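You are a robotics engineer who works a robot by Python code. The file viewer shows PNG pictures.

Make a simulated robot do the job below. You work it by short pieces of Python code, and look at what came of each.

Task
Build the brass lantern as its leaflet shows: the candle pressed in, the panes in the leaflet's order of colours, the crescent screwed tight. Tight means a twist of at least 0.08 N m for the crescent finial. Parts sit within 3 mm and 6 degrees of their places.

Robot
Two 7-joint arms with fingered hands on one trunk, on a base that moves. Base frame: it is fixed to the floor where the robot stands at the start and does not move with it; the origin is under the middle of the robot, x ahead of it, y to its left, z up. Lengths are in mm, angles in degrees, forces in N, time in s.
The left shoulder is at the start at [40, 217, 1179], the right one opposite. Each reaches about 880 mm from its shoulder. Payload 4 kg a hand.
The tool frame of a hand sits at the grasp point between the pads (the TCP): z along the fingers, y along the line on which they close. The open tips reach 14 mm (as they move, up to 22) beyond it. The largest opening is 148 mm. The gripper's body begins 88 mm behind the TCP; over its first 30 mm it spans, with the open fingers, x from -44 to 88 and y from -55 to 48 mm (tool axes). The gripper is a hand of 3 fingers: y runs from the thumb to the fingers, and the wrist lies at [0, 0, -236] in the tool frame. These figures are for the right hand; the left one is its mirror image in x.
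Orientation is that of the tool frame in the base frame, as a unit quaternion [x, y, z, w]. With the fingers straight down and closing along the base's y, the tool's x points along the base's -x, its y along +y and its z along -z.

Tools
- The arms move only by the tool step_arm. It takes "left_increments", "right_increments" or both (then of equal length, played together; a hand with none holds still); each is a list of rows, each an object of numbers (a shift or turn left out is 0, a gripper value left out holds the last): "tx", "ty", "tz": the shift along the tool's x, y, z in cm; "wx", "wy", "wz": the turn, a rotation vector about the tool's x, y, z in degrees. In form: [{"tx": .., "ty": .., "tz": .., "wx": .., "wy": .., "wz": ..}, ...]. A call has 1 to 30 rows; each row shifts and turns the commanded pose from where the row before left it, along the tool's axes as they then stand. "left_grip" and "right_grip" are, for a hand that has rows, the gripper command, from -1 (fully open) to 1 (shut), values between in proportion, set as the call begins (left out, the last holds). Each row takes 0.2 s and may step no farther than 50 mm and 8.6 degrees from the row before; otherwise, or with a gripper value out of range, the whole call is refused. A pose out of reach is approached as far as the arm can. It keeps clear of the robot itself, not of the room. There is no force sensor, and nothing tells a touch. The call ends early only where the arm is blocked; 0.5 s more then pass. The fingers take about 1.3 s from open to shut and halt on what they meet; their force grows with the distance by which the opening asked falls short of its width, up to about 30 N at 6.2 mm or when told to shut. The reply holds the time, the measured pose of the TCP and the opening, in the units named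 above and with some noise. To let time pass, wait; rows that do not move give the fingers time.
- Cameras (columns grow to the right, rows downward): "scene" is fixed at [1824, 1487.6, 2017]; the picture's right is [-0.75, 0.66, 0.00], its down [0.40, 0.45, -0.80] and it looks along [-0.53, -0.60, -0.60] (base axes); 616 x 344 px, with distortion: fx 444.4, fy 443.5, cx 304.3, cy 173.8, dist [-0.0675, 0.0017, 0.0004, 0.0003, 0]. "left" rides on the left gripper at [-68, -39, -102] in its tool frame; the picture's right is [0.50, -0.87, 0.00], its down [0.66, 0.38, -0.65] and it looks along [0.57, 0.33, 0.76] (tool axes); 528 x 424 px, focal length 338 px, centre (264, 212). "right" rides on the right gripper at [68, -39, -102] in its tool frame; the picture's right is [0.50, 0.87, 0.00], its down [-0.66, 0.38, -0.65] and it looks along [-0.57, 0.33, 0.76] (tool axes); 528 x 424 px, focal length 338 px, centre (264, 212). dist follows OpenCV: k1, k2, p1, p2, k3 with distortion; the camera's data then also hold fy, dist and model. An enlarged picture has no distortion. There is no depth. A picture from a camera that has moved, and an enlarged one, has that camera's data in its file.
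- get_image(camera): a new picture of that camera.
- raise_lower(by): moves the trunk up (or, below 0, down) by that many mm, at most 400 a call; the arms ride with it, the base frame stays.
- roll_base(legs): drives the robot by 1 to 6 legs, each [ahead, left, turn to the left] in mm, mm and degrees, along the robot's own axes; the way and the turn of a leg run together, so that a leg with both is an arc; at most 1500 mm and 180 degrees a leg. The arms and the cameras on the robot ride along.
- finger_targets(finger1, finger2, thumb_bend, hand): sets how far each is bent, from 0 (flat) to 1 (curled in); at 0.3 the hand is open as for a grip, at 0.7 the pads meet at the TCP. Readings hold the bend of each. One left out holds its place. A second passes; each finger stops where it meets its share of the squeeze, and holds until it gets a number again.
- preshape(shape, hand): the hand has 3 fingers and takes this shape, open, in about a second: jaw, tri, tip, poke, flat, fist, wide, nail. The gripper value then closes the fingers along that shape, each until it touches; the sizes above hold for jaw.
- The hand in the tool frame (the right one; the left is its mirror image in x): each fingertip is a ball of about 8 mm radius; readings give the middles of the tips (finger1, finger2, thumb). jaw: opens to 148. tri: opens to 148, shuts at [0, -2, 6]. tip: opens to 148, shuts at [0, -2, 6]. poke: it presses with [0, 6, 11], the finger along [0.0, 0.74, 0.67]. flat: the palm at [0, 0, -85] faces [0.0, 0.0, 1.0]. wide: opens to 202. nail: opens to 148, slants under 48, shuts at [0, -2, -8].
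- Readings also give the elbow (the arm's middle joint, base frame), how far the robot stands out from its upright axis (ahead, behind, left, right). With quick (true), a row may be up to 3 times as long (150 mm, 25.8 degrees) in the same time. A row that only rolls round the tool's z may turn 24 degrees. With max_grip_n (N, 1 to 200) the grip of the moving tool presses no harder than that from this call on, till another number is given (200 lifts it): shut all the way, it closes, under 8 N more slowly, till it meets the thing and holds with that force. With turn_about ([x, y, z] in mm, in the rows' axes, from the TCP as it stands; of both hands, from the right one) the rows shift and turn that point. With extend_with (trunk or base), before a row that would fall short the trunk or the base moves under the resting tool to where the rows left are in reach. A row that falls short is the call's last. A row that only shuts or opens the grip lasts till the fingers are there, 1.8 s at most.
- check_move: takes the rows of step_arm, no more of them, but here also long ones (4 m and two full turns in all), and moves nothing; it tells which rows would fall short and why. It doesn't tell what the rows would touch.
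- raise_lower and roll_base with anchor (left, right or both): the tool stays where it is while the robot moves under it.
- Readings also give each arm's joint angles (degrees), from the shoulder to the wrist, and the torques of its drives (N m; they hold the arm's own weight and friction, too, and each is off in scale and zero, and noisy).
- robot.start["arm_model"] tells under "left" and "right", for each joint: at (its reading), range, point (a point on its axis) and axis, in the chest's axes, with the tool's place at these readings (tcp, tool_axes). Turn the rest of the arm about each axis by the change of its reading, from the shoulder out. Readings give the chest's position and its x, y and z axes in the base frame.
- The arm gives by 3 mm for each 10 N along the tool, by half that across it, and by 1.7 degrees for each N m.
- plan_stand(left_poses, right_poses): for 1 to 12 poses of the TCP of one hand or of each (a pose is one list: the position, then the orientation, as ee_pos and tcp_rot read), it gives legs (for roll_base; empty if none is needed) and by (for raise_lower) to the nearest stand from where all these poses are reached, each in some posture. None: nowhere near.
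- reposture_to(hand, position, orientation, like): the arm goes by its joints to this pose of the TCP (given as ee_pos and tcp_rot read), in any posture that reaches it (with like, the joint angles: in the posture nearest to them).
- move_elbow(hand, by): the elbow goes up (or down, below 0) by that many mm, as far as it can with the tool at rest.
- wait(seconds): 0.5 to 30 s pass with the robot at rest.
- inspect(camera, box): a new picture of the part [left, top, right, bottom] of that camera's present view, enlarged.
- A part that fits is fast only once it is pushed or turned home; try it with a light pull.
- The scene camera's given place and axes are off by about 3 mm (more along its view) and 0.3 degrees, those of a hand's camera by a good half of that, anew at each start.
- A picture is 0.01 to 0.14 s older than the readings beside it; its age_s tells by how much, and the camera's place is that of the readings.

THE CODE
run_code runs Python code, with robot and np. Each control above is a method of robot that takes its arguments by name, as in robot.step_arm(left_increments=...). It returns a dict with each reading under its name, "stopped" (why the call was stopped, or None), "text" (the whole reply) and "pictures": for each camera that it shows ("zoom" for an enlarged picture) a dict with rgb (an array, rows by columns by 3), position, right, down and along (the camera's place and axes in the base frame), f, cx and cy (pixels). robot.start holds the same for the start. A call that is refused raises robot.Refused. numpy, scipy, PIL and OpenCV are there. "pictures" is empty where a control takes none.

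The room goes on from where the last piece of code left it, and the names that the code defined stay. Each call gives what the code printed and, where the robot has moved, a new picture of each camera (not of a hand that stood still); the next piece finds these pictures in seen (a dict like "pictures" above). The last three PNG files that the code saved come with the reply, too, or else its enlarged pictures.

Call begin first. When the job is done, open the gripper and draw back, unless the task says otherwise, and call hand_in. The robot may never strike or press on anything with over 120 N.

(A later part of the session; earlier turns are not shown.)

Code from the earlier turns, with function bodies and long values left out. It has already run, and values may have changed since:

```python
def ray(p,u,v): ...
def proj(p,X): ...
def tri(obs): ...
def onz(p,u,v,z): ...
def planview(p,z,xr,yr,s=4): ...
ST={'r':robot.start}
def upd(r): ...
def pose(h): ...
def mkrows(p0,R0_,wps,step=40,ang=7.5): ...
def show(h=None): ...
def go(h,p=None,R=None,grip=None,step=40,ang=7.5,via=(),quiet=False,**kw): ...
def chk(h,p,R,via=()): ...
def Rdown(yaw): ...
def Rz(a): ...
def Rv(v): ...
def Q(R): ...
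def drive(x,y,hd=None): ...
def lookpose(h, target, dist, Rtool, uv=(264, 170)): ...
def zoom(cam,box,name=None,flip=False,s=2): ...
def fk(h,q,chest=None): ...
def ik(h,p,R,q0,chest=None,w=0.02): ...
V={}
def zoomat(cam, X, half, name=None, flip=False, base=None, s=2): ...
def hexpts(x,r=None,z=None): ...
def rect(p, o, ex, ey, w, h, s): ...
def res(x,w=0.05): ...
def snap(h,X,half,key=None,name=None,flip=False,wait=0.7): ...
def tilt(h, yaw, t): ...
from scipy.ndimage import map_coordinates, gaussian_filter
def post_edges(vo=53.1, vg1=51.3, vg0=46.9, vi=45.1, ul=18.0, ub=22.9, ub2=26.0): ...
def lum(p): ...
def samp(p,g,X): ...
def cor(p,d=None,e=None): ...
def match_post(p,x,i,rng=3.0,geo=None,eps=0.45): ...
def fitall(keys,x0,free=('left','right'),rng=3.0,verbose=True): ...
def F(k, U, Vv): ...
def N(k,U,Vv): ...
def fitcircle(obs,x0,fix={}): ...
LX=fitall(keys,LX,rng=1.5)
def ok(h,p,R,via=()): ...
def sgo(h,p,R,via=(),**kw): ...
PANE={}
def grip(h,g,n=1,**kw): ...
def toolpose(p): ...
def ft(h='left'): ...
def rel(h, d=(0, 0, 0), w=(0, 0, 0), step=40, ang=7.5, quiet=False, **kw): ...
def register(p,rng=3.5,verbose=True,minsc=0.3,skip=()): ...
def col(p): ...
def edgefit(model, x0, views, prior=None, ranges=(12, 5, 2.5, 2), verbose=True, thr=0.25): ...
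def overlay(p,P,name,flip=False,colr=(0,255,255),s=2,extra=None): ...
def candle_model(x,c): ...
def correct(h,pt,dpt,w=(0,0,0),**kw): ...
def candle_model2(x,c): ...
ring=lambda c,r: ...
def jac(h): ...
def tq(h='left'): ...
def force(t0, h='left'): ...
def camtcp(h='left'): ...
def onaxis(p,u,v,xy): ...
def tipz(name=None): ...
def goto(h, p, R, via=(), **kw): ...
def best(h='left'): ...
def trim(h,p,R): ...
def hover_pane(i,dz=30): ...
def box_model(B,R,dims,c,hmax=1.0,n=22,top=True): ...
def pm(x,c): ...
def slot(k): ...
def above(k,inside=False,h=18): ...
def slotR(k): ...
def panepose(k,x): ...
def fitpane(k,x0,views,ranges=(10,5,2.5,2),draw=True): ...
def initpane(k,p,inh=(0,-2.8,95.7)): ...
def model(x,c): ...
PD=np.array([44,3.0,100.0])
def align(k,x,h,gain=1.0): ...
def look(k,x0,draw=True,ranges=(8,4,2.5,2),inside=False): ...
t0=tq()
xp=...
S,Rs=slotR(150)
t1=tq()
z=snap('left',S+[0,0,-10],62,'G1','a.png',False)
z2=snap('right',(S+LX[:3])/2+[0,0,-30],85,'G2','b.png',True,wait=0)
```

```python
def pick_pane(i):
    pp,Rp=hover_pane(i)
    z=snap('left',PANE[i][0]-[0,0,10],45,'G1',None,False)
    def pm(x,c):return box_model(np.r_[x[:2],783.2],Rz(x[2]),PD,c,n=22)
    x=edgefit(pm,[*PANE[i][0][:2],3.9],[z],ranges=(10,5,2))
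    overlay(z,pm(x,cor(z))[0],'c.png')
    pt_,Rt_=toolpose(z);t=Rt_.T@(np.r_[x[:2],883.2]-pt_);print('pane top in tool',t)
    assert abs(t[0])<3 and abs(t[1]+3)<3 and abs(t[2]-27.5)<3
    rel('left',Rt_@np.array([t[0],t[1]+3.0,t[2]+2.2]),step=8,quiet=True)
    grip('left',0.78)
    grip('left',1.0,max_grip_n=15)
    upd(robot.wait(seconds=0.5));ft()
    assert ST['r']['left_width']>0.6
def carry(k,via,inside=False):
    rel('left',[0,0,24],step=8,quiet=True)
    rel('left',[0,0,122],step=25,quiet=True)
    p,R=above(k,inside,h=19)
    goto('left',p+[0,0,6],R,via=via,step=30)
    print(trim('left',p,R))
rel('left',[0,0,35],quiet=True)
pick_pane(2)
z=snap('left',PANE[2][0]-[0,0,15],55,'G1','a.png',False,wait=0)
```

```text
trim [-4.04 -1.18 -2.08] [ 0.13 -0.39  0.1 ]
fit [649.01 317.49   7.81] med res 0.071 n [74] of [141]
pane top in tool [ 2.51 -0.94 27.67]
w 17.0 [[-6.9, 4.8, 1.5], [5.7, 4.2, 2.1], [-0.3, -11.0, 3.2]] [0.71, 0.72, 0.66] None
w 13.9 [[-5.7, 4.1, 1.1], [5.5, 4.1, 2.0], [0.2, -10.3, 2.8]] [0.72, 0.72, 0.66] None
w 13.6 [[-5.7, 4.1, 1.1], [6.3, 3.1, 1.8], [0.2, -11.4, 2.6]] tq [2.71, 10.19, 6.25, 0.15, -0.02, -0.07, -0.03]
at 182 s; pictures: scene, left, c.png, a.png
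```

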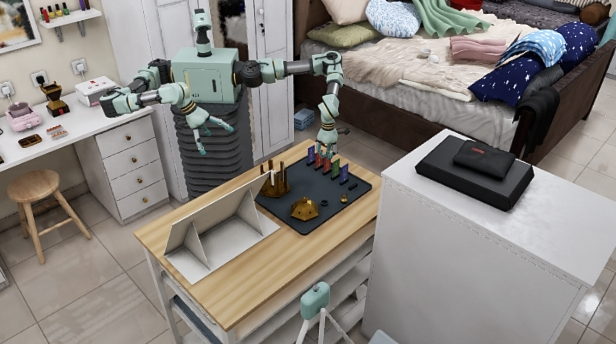

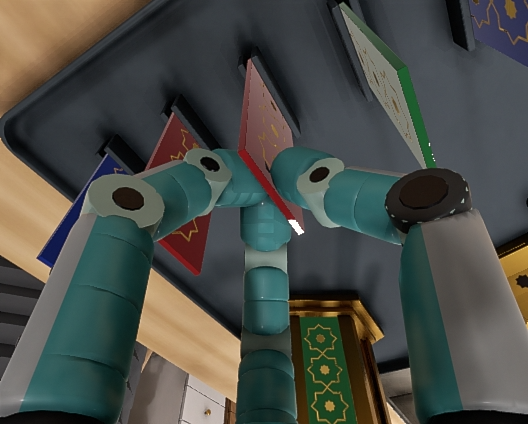

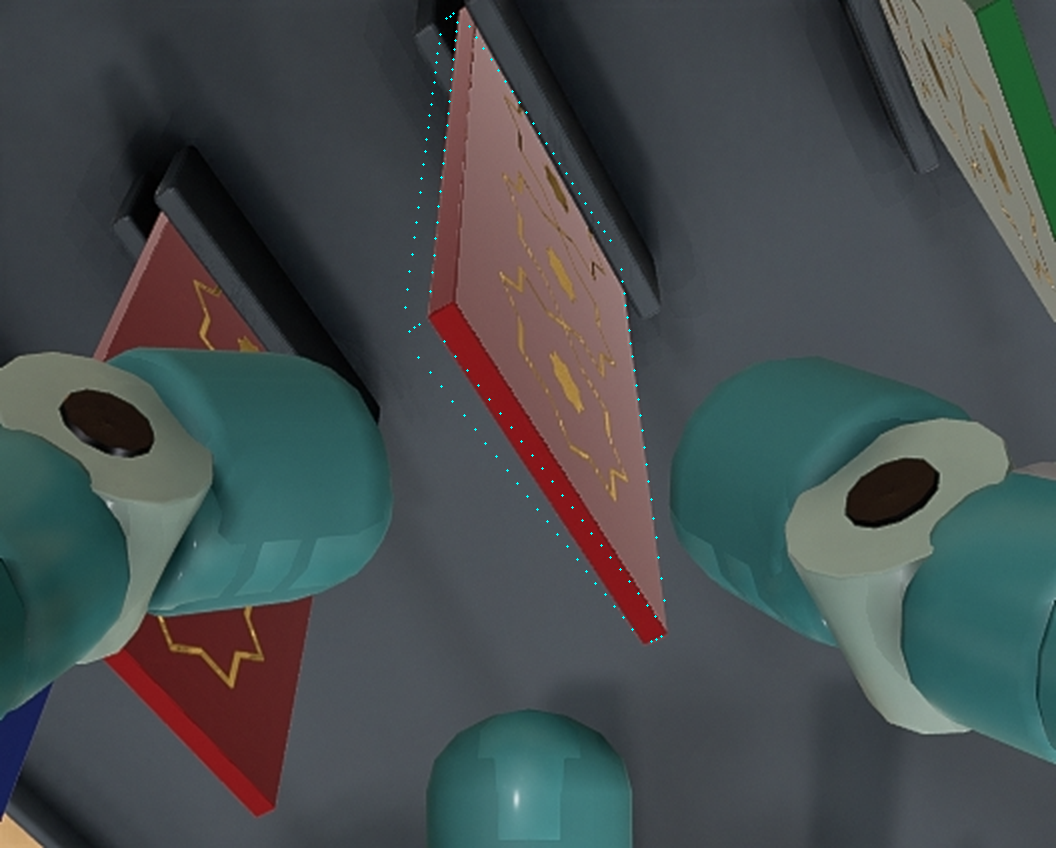

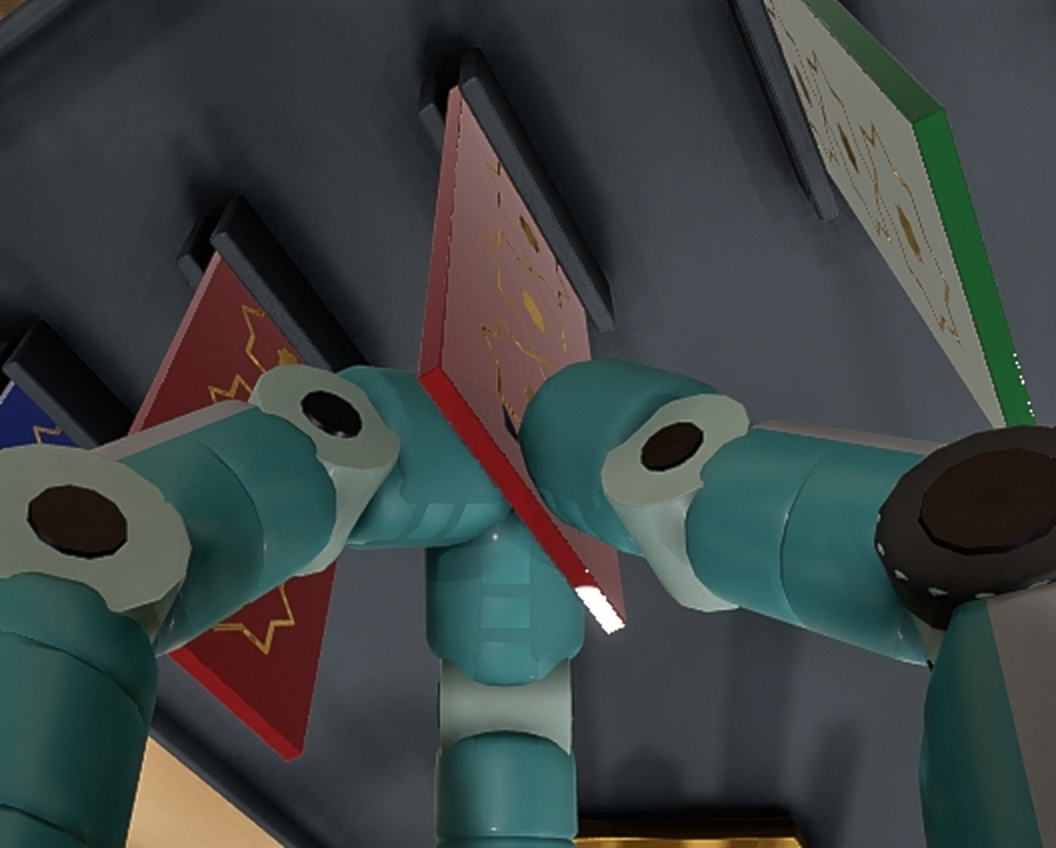

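```python
grip('left',0.6)
rel('left',[0,0,30],step=8,quiet=True)
def escore(model,x,views,e=1.0):
    tot=[]
    for p in views:
        c=cor(p);P,T=model(x,c);uv=proj(c,P);t=proj(c,P+0.1*T)-uv;t/=np.linalg.norm(t,axis=1,keepdims=True)+1e-12;n=np.stack([-t[:,1],t[:,0]],1)
        G=0
        for ch in col(p):
            a=uv+e*n;b=uv-e*n
            G=G+(map_coordinates(ch,[a[:,1]-.5,a[:,0]-.5],order=1,mode='nearest')-map_coordinates(ch,[b[:,1]-.5,b[:,0]-.5],order=1,mode='nearest'))**2
        tot.append(np.tanh(np.sqrt(G)/1.5))
    return float(np.concatenate(tot).mean())
def multifit(model,x0,views,sig,n=300,keep=5,ranges=(5,2.5,2),prior=None):
    rs=np.random.RandomState(0);x0=np.array(x0,float)
    X=x0+rs.randn(n,len(x0))*np.array(sig);X[0]=x0
    sc=np.array([escore(model,x,views,2.0) for x in X]);out=[]
    for j in np.argsort(-sc)[:keep]:
        x=edgefit(model,X[j],views,ranges=ranges,verbose=False,prior=prior);out.append((escore(model,x,views),x))
    out.sort(key=lambda t:-t[0]);print('multi',[round(o[0],2) for o in out])
    return edgefit(model,out[0][1],views,ranges=(2,),prior=prior)
def see_pane(i):
    z=snap('left',PANE[i][0]-[0,0,10],50,'G1',None,False)
    def pm(x,c):return box_model(np.r_[x[:2],783.2],Rz(x[2]),PD,c,n=22)
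    x=multifit(pm,[*PANE[i][0][:2],3.9],[z],[1.5,1.5,0.5])
    overlay(z,pm(x,cor(z))[0],'c.png')
    pt_,Rt_=toolpose(z);t=Rt_.T@(np.r_[x[:2],883.2]-pt_);print('pane top in tool',t);return t,Rt_,x
t,Rt_,x=see_pane(2);ft();show('left')
```

```text
w 29.8 [[-18.4, 11.2, 4.3], [18.3, 11.0, 4.4], [0.5, -21.9, 5.1]] [0.63, 0.63, 0.62] None
multi [0.81, 0.81, 0.81, 0.81, 0.81]
fit [646.92 317.47   4.42] med res 0.057 n [117] of [141]
pane top in tool [ 0.63 -4.27 26.89]
w 30.2 [[-18.7, 11.0, 4.7], [20.3, 11.4, 5.4], [0.1, -21.8, 5.6]] tq [2.74, 10.17, 6.64, -0.23, -0.05, -0.05, 0.01]
left [645.8 313.1 909.4] z [-0.0, 0.004, -1.0] y [0.066, -0.998, -0.004] w 30.2 q [59.9, 106.9, -74.9, 113.3, -113.7, 87.7, 30.4] elbow [450.5, 119.2, 1223.8]
t 185.3 base [874.3, -272.6, 44.9] chest [877.1, -264.5, 1177.5] stopped None
at 185 s; pictures: scene, left, c.png
```

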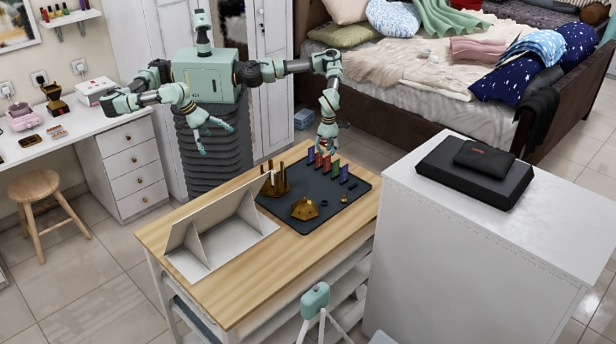

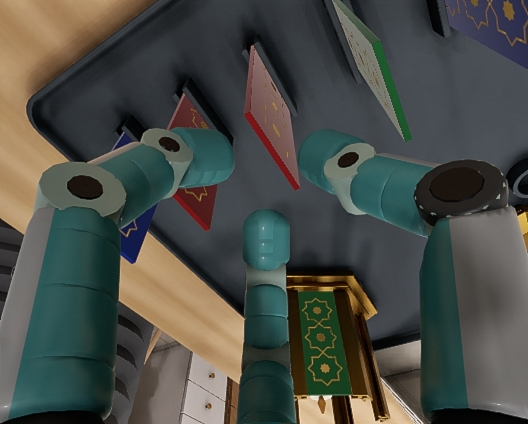

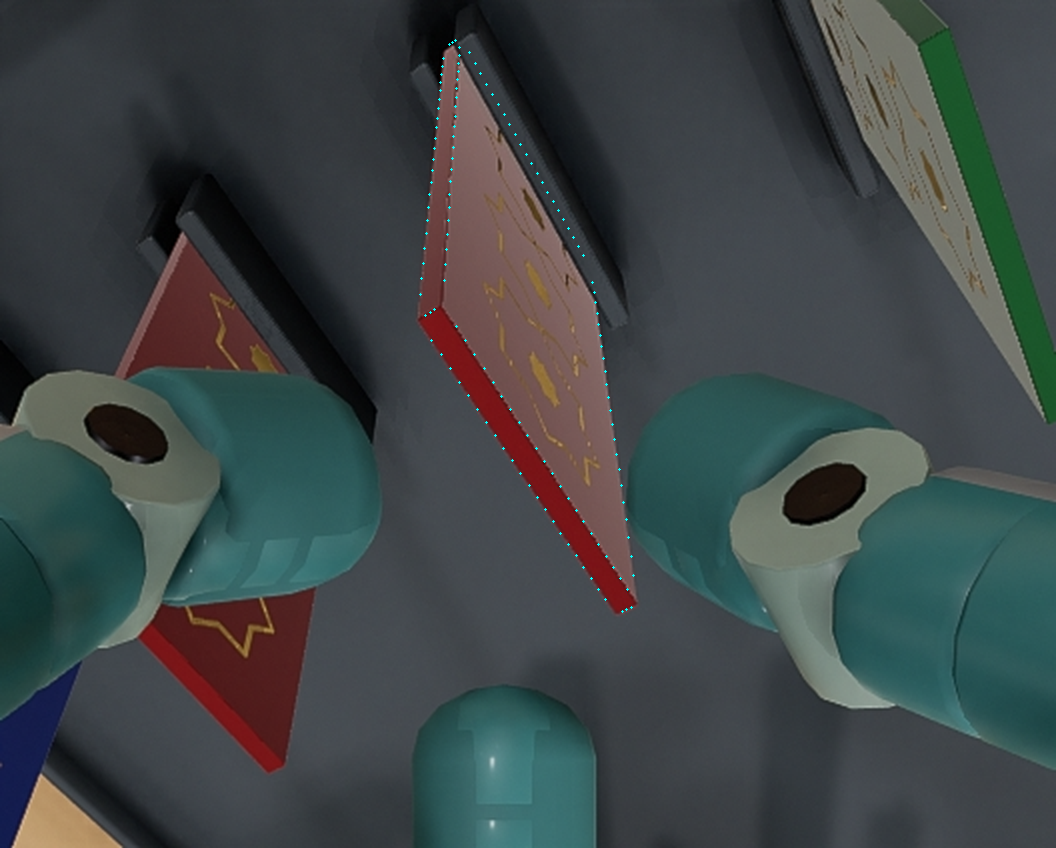

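```python
rel('left',Rt_@np.array([t[0],t[1]+3.0,t[2]+2.0]),step=8,quiet=True);ft()
grip('left',0.75)
z=snap('left',PANE[2][0]-[0,0,15],55,'G1','b.png',False,wait=0)
grip('left',1.0,max_grip_n=15)
z=snap('left',PANE[2][0]-[0,0,15],55,'G1','a.png',False);ft()
```

```text
w 30.2 [[-18.7, 11.0, 4.7], [20.3, 11.4, 5.4], [0.1, -21.8, 5.6]] tq [2.46, 8.86, 5.97, 0.41, -0.08, -0.1, 0.01]
w 18.4 [[-16.7, 9.5, 6.9], [16.6, 10.5, 7.5], [-0.4, -19.3, 6.9]] [0.63, 0.64, 0.65] None
w 4.7 [[-6.3, 3.7, 4.2], [5.6, 4.1, 4.6], [-0.3, -8.9, 4.9]] [0.71, 0.71, 0.68] None
w 4.6 [[-5.7, 3.6, 4.9], [5.6, 4.1, 4.6], [-0.3, -8.9, 4.9]] tq [3.15, 8.88, 6.18, -0.15, 0.02, 0.02, 0.02]
at 190 s; pictures: scene, left, b.png, a.png
```

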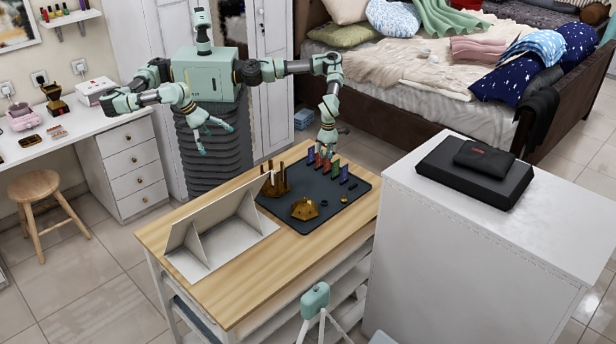

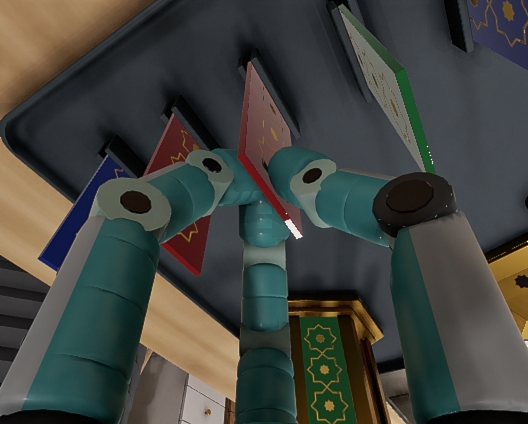

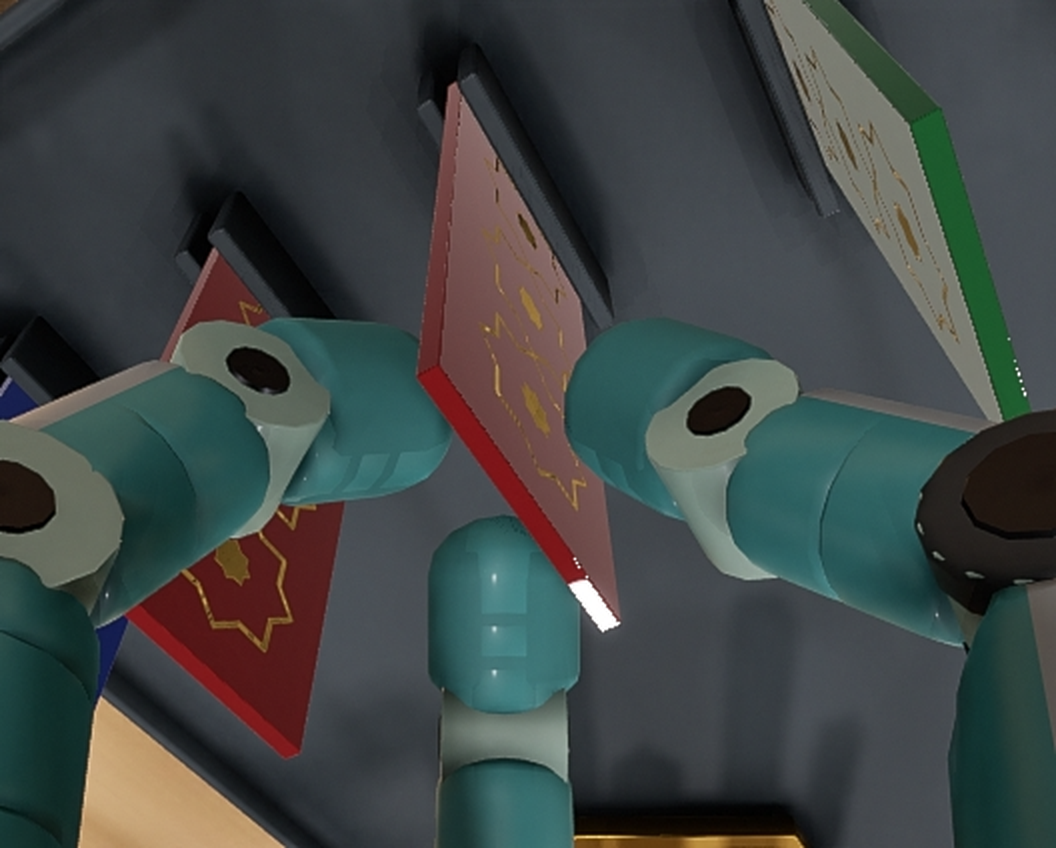

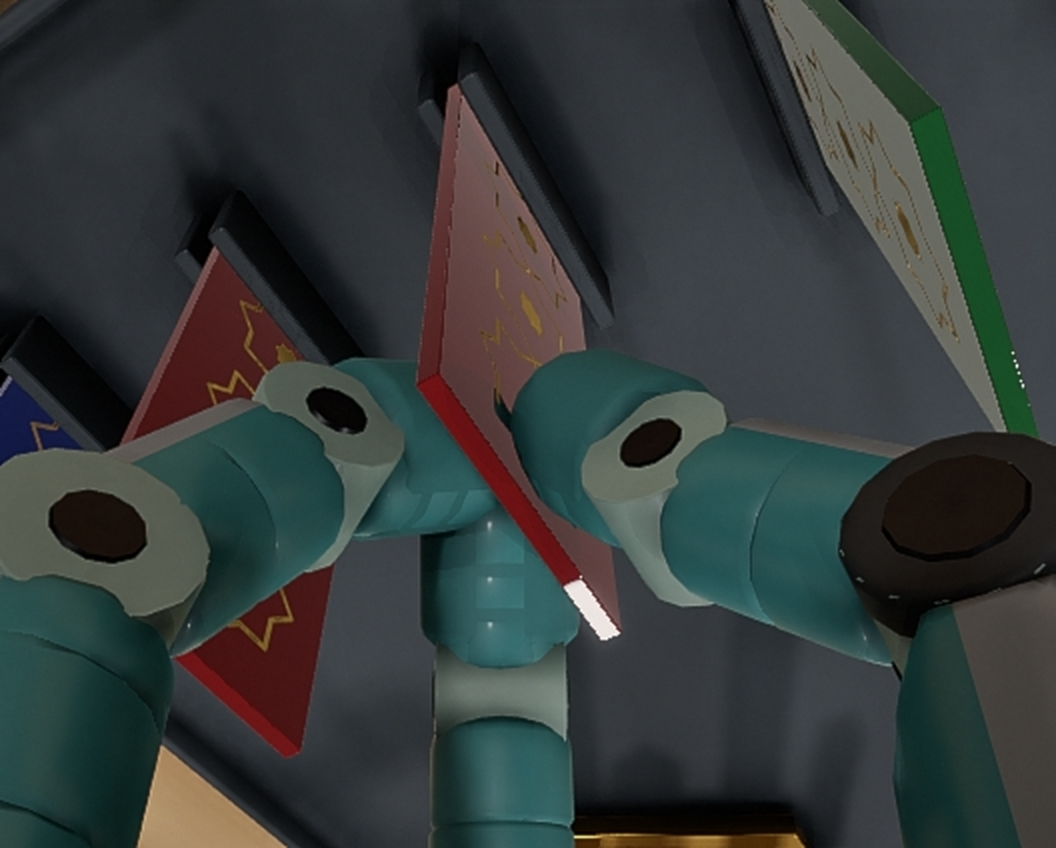

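```python
def fitpane(k,x0,views,ranges=(5,2.5,2),draw=True,sig=None):
    def model(x,c):
        B,R=panepose(k,x)
        return box_model(B,R,PD,c,hmax=0.8,top=(c['cam']=='left'))
    if sig is not None:
        # vary about the grip point: a turn moves the foot with it
        rs=np.random.RandomState(1);X=[]
        for j in range(600):
            w=rs.randn(3)*[sig,sig,sig*0.8];d=rs.randn(3)*0.8
            X.append(np.r_[x0[:3]+d+(Rv(w)@np.array([0,0,-92.])-[0,0,-92.]),x0[3:]+w])
        sc=np.array([escore(model,x,views,2.5) for x in X]);out=[]
        for j in np.argsort(-sc)[:6]:
            x=edgefit(model,X[j],views,ranges=(8,4,2),verbose=False);out.append((escore(model,x,views),x))
        out.sort(key=lambda t:-t[0]);print('multi',[round(o[0],2) for o in out]);x0=out[0][1];ranges=(2,)
    x=edgefit(model,x0,views,ranges=ranges);print('score',round(escore(model,x,views),2))
    if draw:
        S,Rs=slotR(k);ex=[S+Rs@np.array([su*u,v,0]) for su in(1,-1) for u,v in[(18,2),(18,-2),(22.5,2),(22.5,-2)]]
        for p,nm in zip(views,['a.png','b.png']):overlay(p,model(x,cor(p))[0],nm,p['cam']=='right',extra=ex)
    return x
def look(k,x0=None,draw=True,inside=False,sig=None):
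    S,n,a=slot(k);i=(k-30)//60
    z=snap('left',(3*S+LX[:3])/4+[0,0,25],66,'G1',None,False)
    z2=snap('right',(S+LX[:3])/2+[0,0,32],85,'G2',None,True,wait=0)
    register(z,minsc=0.42,skip=((i+1)%6,) if inside else (i,(i-1)%6));register(z2)
    if x0 is None:x0=initpane(k,z,(0,-2.8,96.5));print('init',x0);sig=1.8
    return fitpane(k,np.array(x0,float),[z,z2],draw=draw,sig=sig)
carry(90,[])
xp=look(90)
```

```text
(array([ 0.04, -0.28, -6.94]), array([-0.14,  0.35, -0.14]))
reg left [-0.45 -1.11 -0.15 -0.07  0.03  0.06] [(2, 0.72), (3, 0.73)] 0.04
reg right [ 0.26 -0.31 -0.13  0.    0.1   0.05] [(0, 0.36), (1, 0.31), (2, 0.32), (3, 0.48), (4, 0.49)] 0.1
init [-1.11  1.34 19.89  0.    0.    0.  ]
multi [0.84, 0.84, 0.84, 0.84, 0.84, 0.84]
fit [ 0.16 -1.   20.95 -1.72 -0.83 -1.04] med res 0.069 n [114, 87] of [141, 91]
score 0.84
at 197 s; pictures: scene, left, a.png, b.png
```

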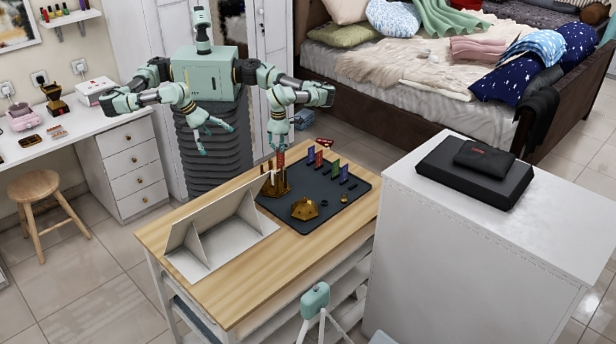

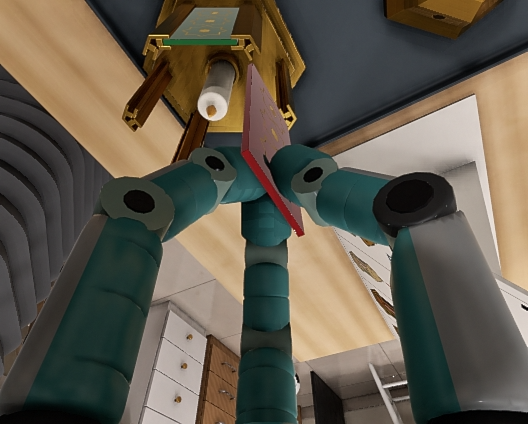

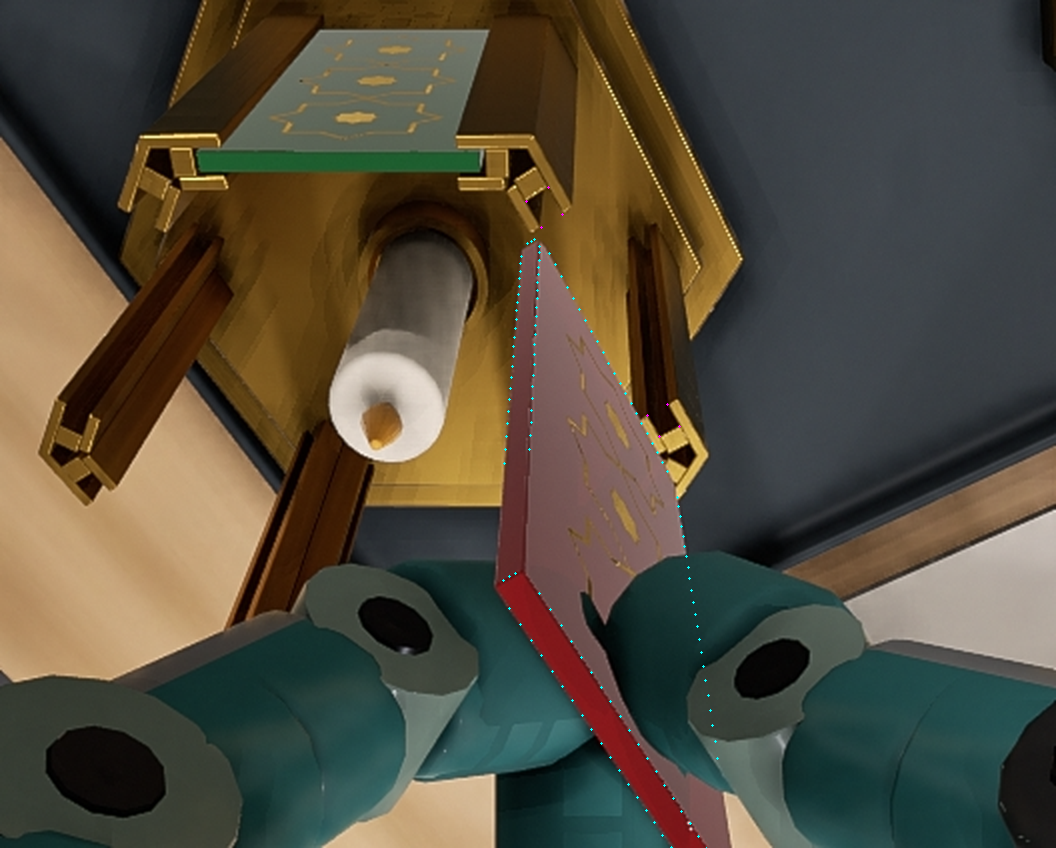

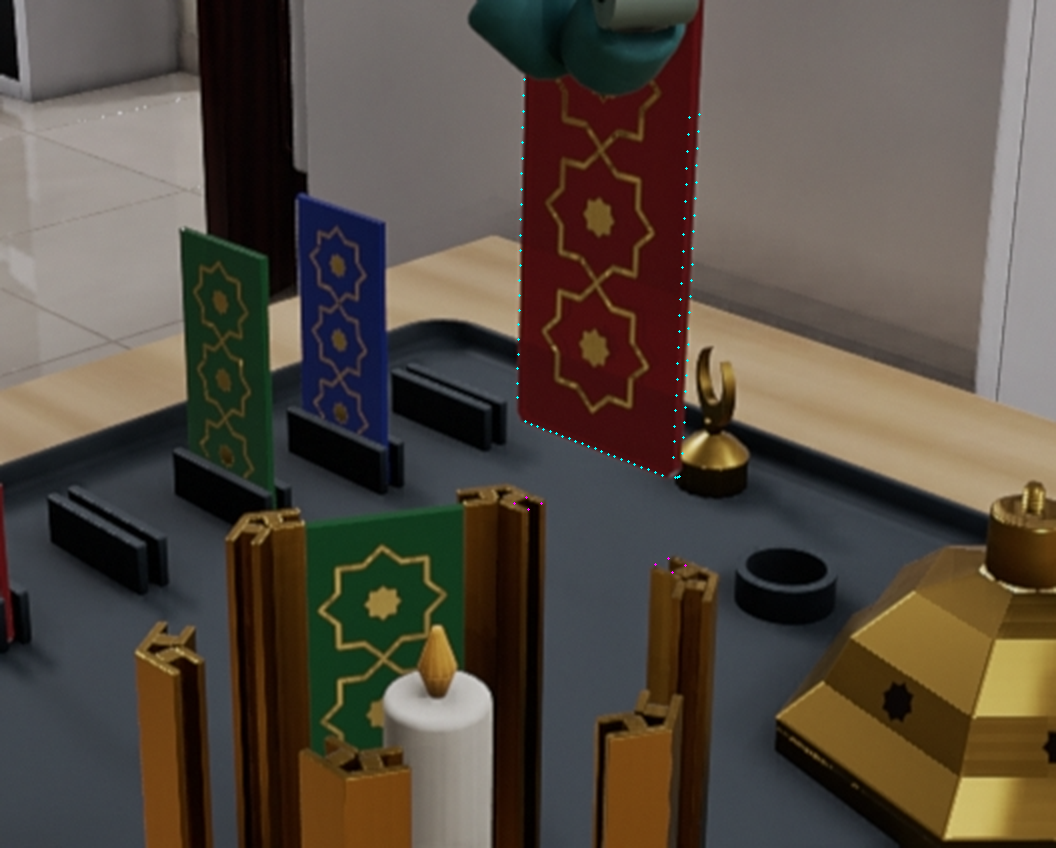

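```python
def start_in(k,xp,inside=False):
    global t0
    align(k,xp,6);xp=look(k,[0,0,6,0,0,0],draw=False,inside=inside,sig=0.4)
    for j in range(3):
        align(k,xp,2.5);xp=look(k,[0,0,2.5,0,0,0],draw=(j==2),inside=inside,sig=0.3)
        if max(abs(xp[0]),abs(xp[1]))<0.45 and abs(xp[5])<0.6:break
    else:
        print('not converged');return xp
    t0=tq();align(k,xp,-4)
    xp=look(k,[0,0,-4,0,0,0],inside=inside,sig=0.3);print('F',force(t0));return xp
xp=start_in(90,xp)
```

```text
reg left [-1.01 -0.22  0.48 -0.03  0.05  0.  ] [(2, 0.65), (3, 0.72)] 0.02
reg right [ 0.29 -0.44 -0.2   0.04  0.1   0.05] [(0, 0.36), (2, 0.32), (3, 0.48), (4, 0.49)] 0.08
multi [0.88, 0.88, 0.88, 0.88, 0.88, 0.88]
fit [-0.43 -0.09  6.27  0.08  0.38  0.04] med res 0.079 n [125, 80] of [141, 91]
score 0.88
reg left [-1.18 -0.14  0.52 -0.02  0.05 -0.02] [(2, 0.63), (3, 0.7)] 0.02
reg right [ 0.25 -0.35 -0.08 -0.    0.1   0.03] [(0, 0.36), (1, 0.31), (2, 0.33), (3, 0.48), (4, 0.48)] 0.11
multi [0.86, 0.86, 0.86, 0.86, 0.86, 0.86]
fit [ 0.6   0.45  2.6   0.43 -0.12  0.11] med res 0.083 n [126, 83] of [141, 91]
score 0.86
reg left [-1.12 -0.21  0.47 -0.02  0.05 -0.02] [(2, 0.65), (3, 0.73)] 0.02
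reg right [ 0.16 -0.34  0.15 -0.03  0.08  0.03] [(0, 0.36), (1, 0.32), (3, 0.47), (4, 0.47)] 0.06
multi [0.88, 0.88, 0.88, 0.88, 0.88, 0.88]
fit [ 0.24 -0.11  1.88 -0.36 -0.2  -0.  ] med res 0.071 n [126, 83] of [141, 91]
score 0.88
reg left [-0.14 -0.22  1.05 -0.03  0.   -0.01] [(2, 0.63), (3, 0.7)] 0.03
reg right [ 0.18 -0.35  0.1  -0.01  0.08  0.04] [(0, 0.35), (3, 0.47), (4, 0.47)] 0.03
multi [0.86, 0.86, 0.86, 0.86, 0.86, 0.86]
fit [ 0.38  0.64 -3.35 -0.16 -0.18  0.02] med res 0.079 n [126, 87] of [141, 91]
score 0.86
F [-0.66  0.24  0.29]
at 202 s; pictures: scene, left, a.png, b.png
```

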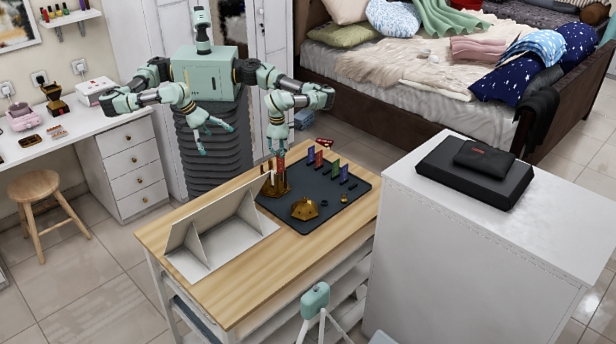

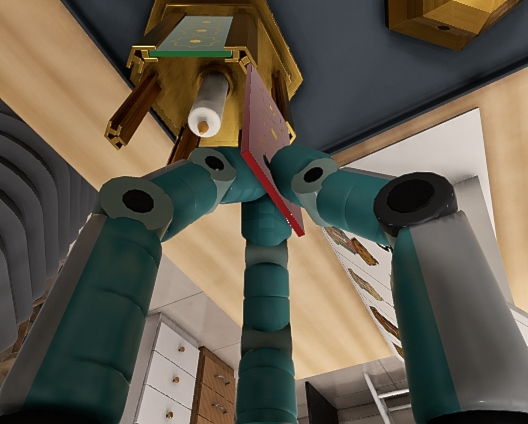

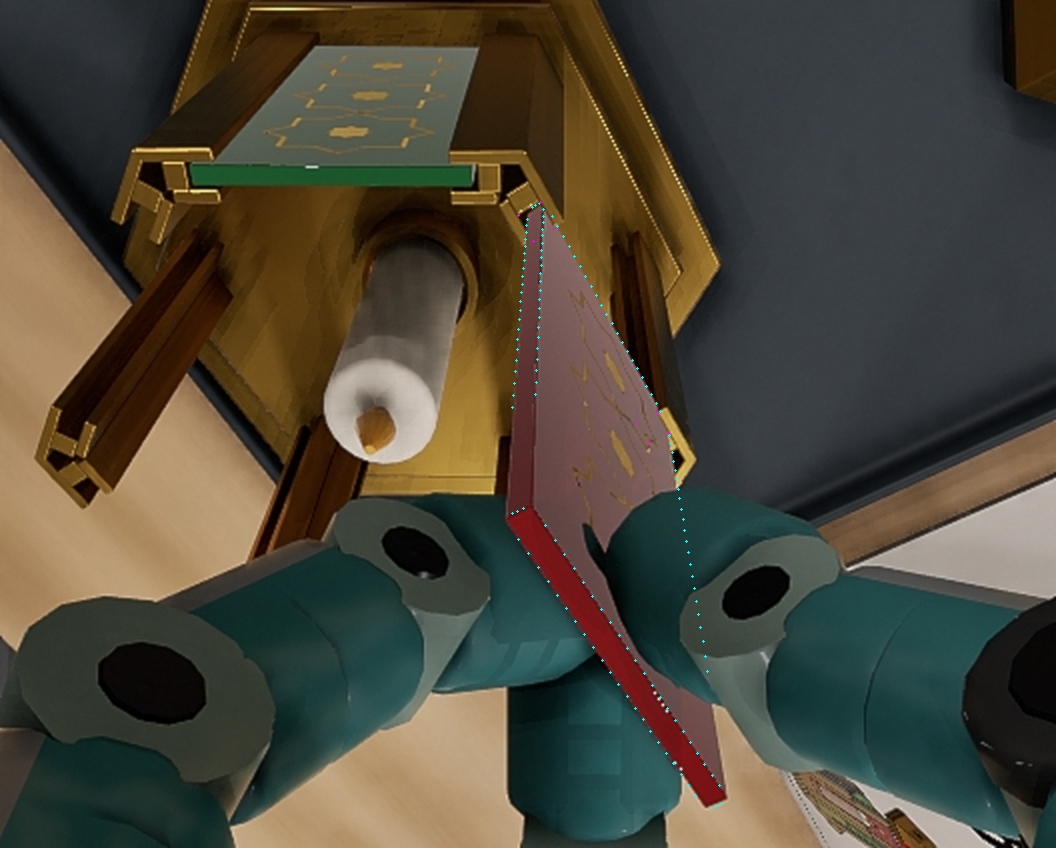

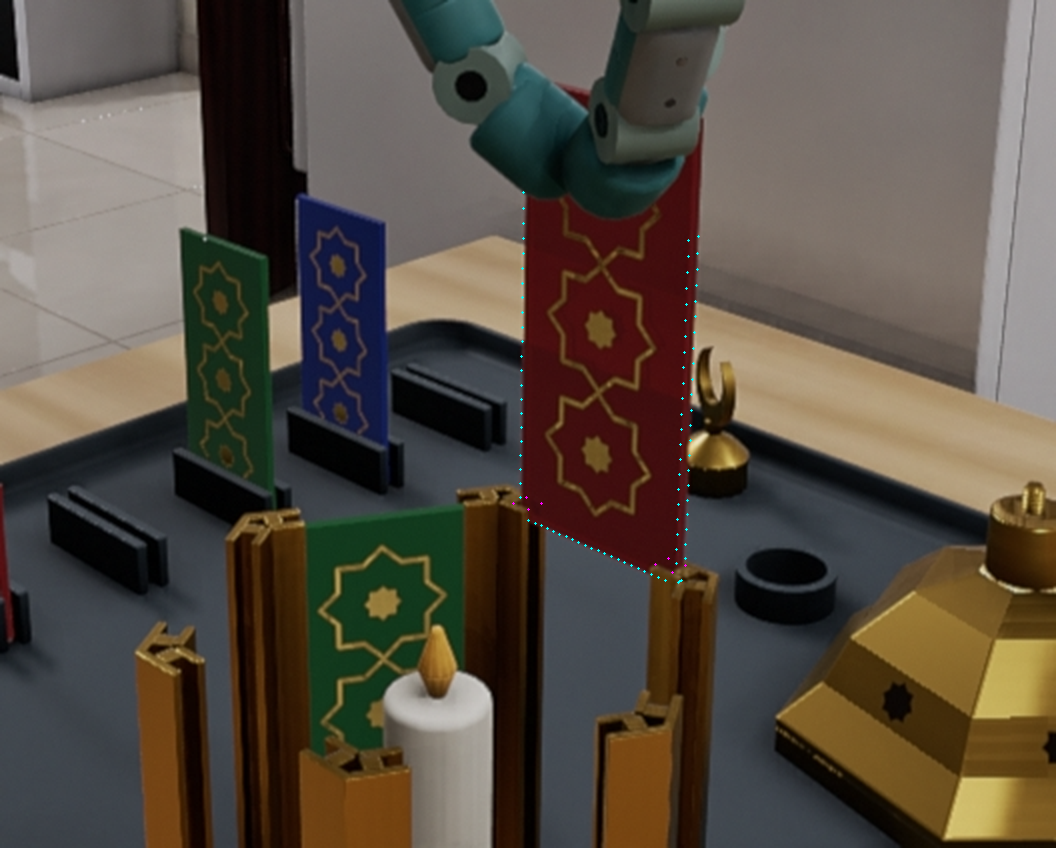

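```python
def slide(k,xp,depth=-85):
    S,Rs=slotR(k);h=xp[2]
    rel('left',Rs@np.array([-xp[0]*0.8,-xp[1]*0.8,-12]),step=4,quiet=True);h-=12
    F_=force(t0);print(h,F_)
    if F_[2]<-5:return False
    n=3;d=(depth-h)/n
    for i in range(n):
        t1=tq();rel('left',[0,0,d],step=5,quiet=True);h+=d;F_=force(t1);print(round(h,1),best()[0],F_,force(t0))
        if F_[2]<-5:return False
    grip('left',0.87)
    rel('left',[0,0,25],step=8,quiet=True)
    rel('left',[0,0,35],quiet=True)
    z=snap('left',(S+LX[:3])/2+[0,0,-10],70,'G1','a.png',False)
    z2=snap('right',LX[:3]+[0,0,-35],90,'G2','b.png',True,wait=0)
    register(z,minsc=0.42);register(z2)
    return True
slide(90,xp)
```

```text
-15.352510611585325 [-0.52  0.15  0.35]
-38.6 [899.9  288.15 956.39] [ 0.4   0.24 -0.79] [-0.05  0.36 -0.36]
-61.8 [899.92 286.52 934.12] [-0.79 -1.15  0.01] [-0.79 -0.8  -0.29]
-85.0 [899.19 288.02 910.59] [0.57 1.26 0.81] [-0.19  0.42  0.75]
w 8.6 [[-8.0, 3.7, 4.4], [7.8, 4.6, 5.1], [-0.2, -13.3, 6.1]] [0.7, 0.7, 0.67] None
reg left [-1.34 -0.3  -0.29 -0.01  0.05 -0.01] [(2, 0.6), (3, 0.7)] 0.01
reg right [ 0.18 -0.27  0.   -0.05  0.13  0.04] [(0, 0.33), (1, 0.36), (3, 0.35)] 0.05
at 212 s; pictures: scene, left, a.png, b.png
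```

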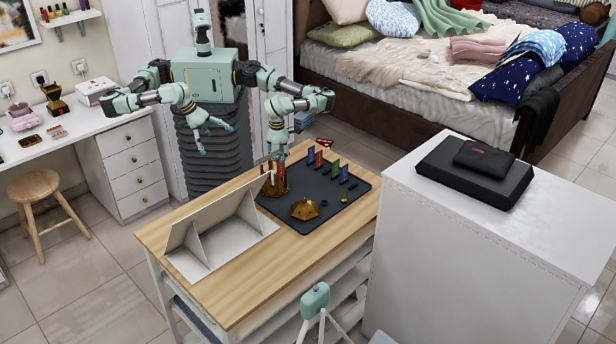

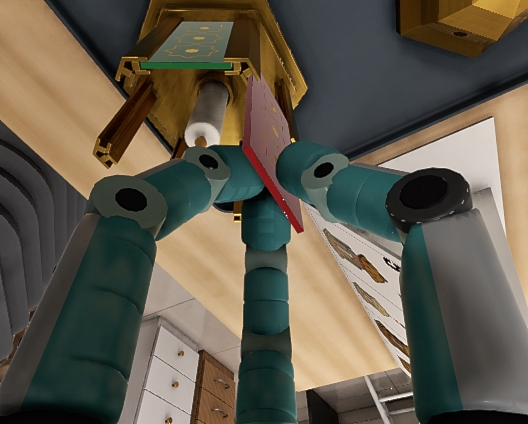

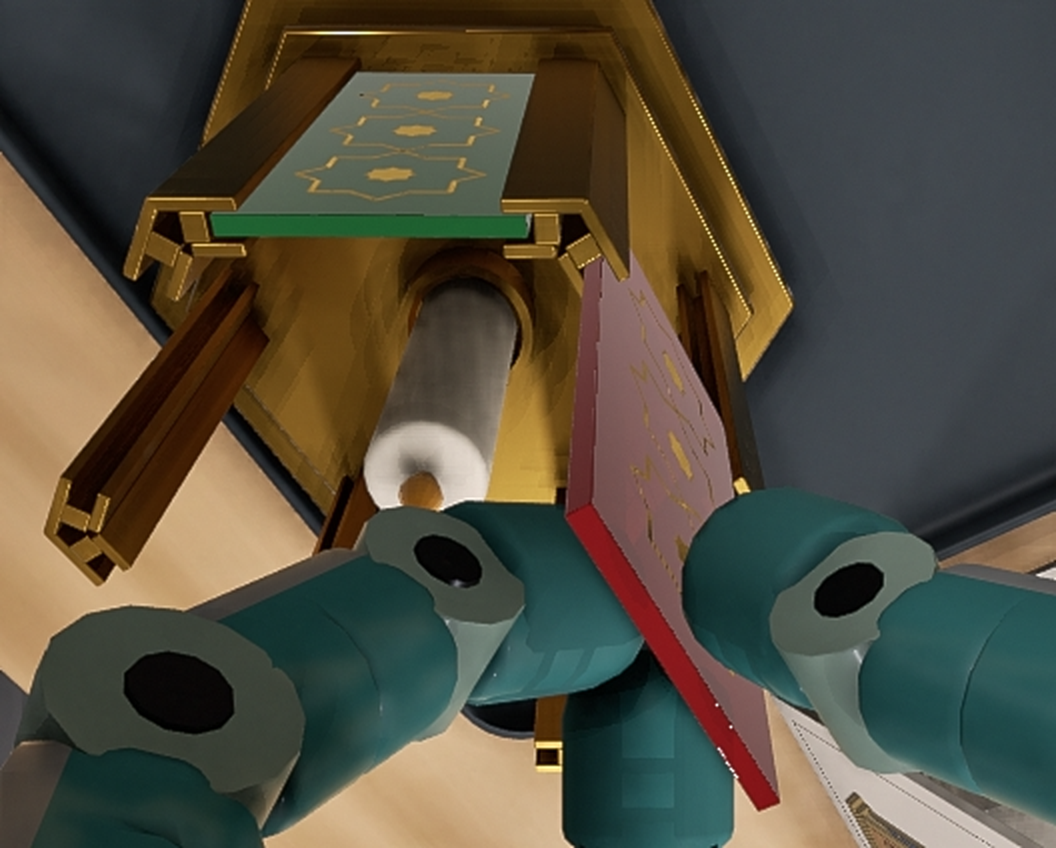

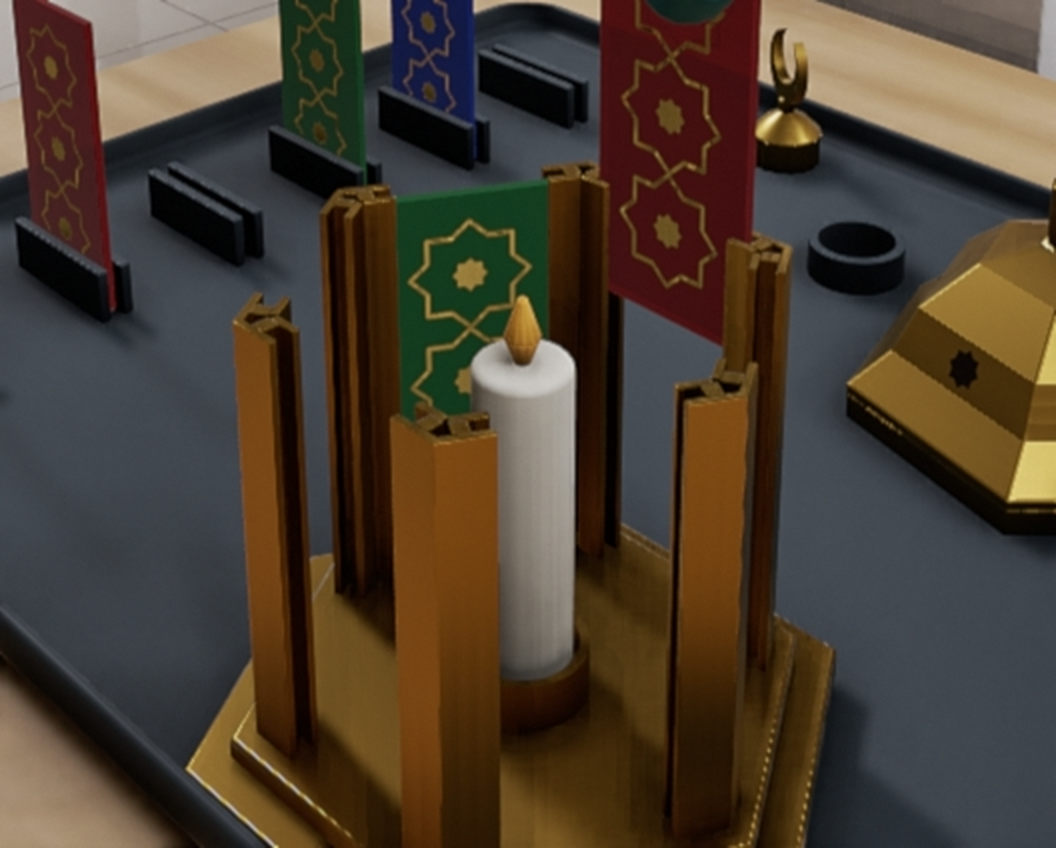

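```python
t0=tq()
for i in range(3):
    t1=tq();rel('left',[0,0,-19.5],step=5,quiet=True);F_=force(t1);print(best()[0],F_,force(t0))
    assert F_[2]>-5
grip('left',0.72)
upd(robot.wait(seconds=0.5));ft()
S,Rs=slotR(90)
z=snap('left',S+[0,0,0],55,'G1','a.png',False,wait=0)
z2=snap('right',LX[:3]+[0,0,-25],90,'G2','b.png',True,wait=0)
```

```text
[898.96 288.14 951.84] [-0.76  0.15  1.61] [-0.76  0.15  1.61]
[900.95 288.54 931.59] [-0.54  0.55 -0.3 ] [-1.25  0.68  1.37]
[899.73 289.14 911.85] [ 0.3   0.38 -1.2 ] [-0.87  1.03  0.24]
w 21.3 [[-15.1, 8.3, 6.2], [15.5, 8.6, 6.1], [-0.4, -18.0, 6.0]] [0.65, 0.65, 0.64] None
w 21.3 [[-15.1, 8.3, 6.2], [15.5, 8.6, 6.1], [-0.4, -18.0, 6.0]] tq [16.09, 7.66, 6.28, 1.01, -0.05, -0.01, -0.03]
at 217 s; pictures: scene, left, a.png, b.png
```

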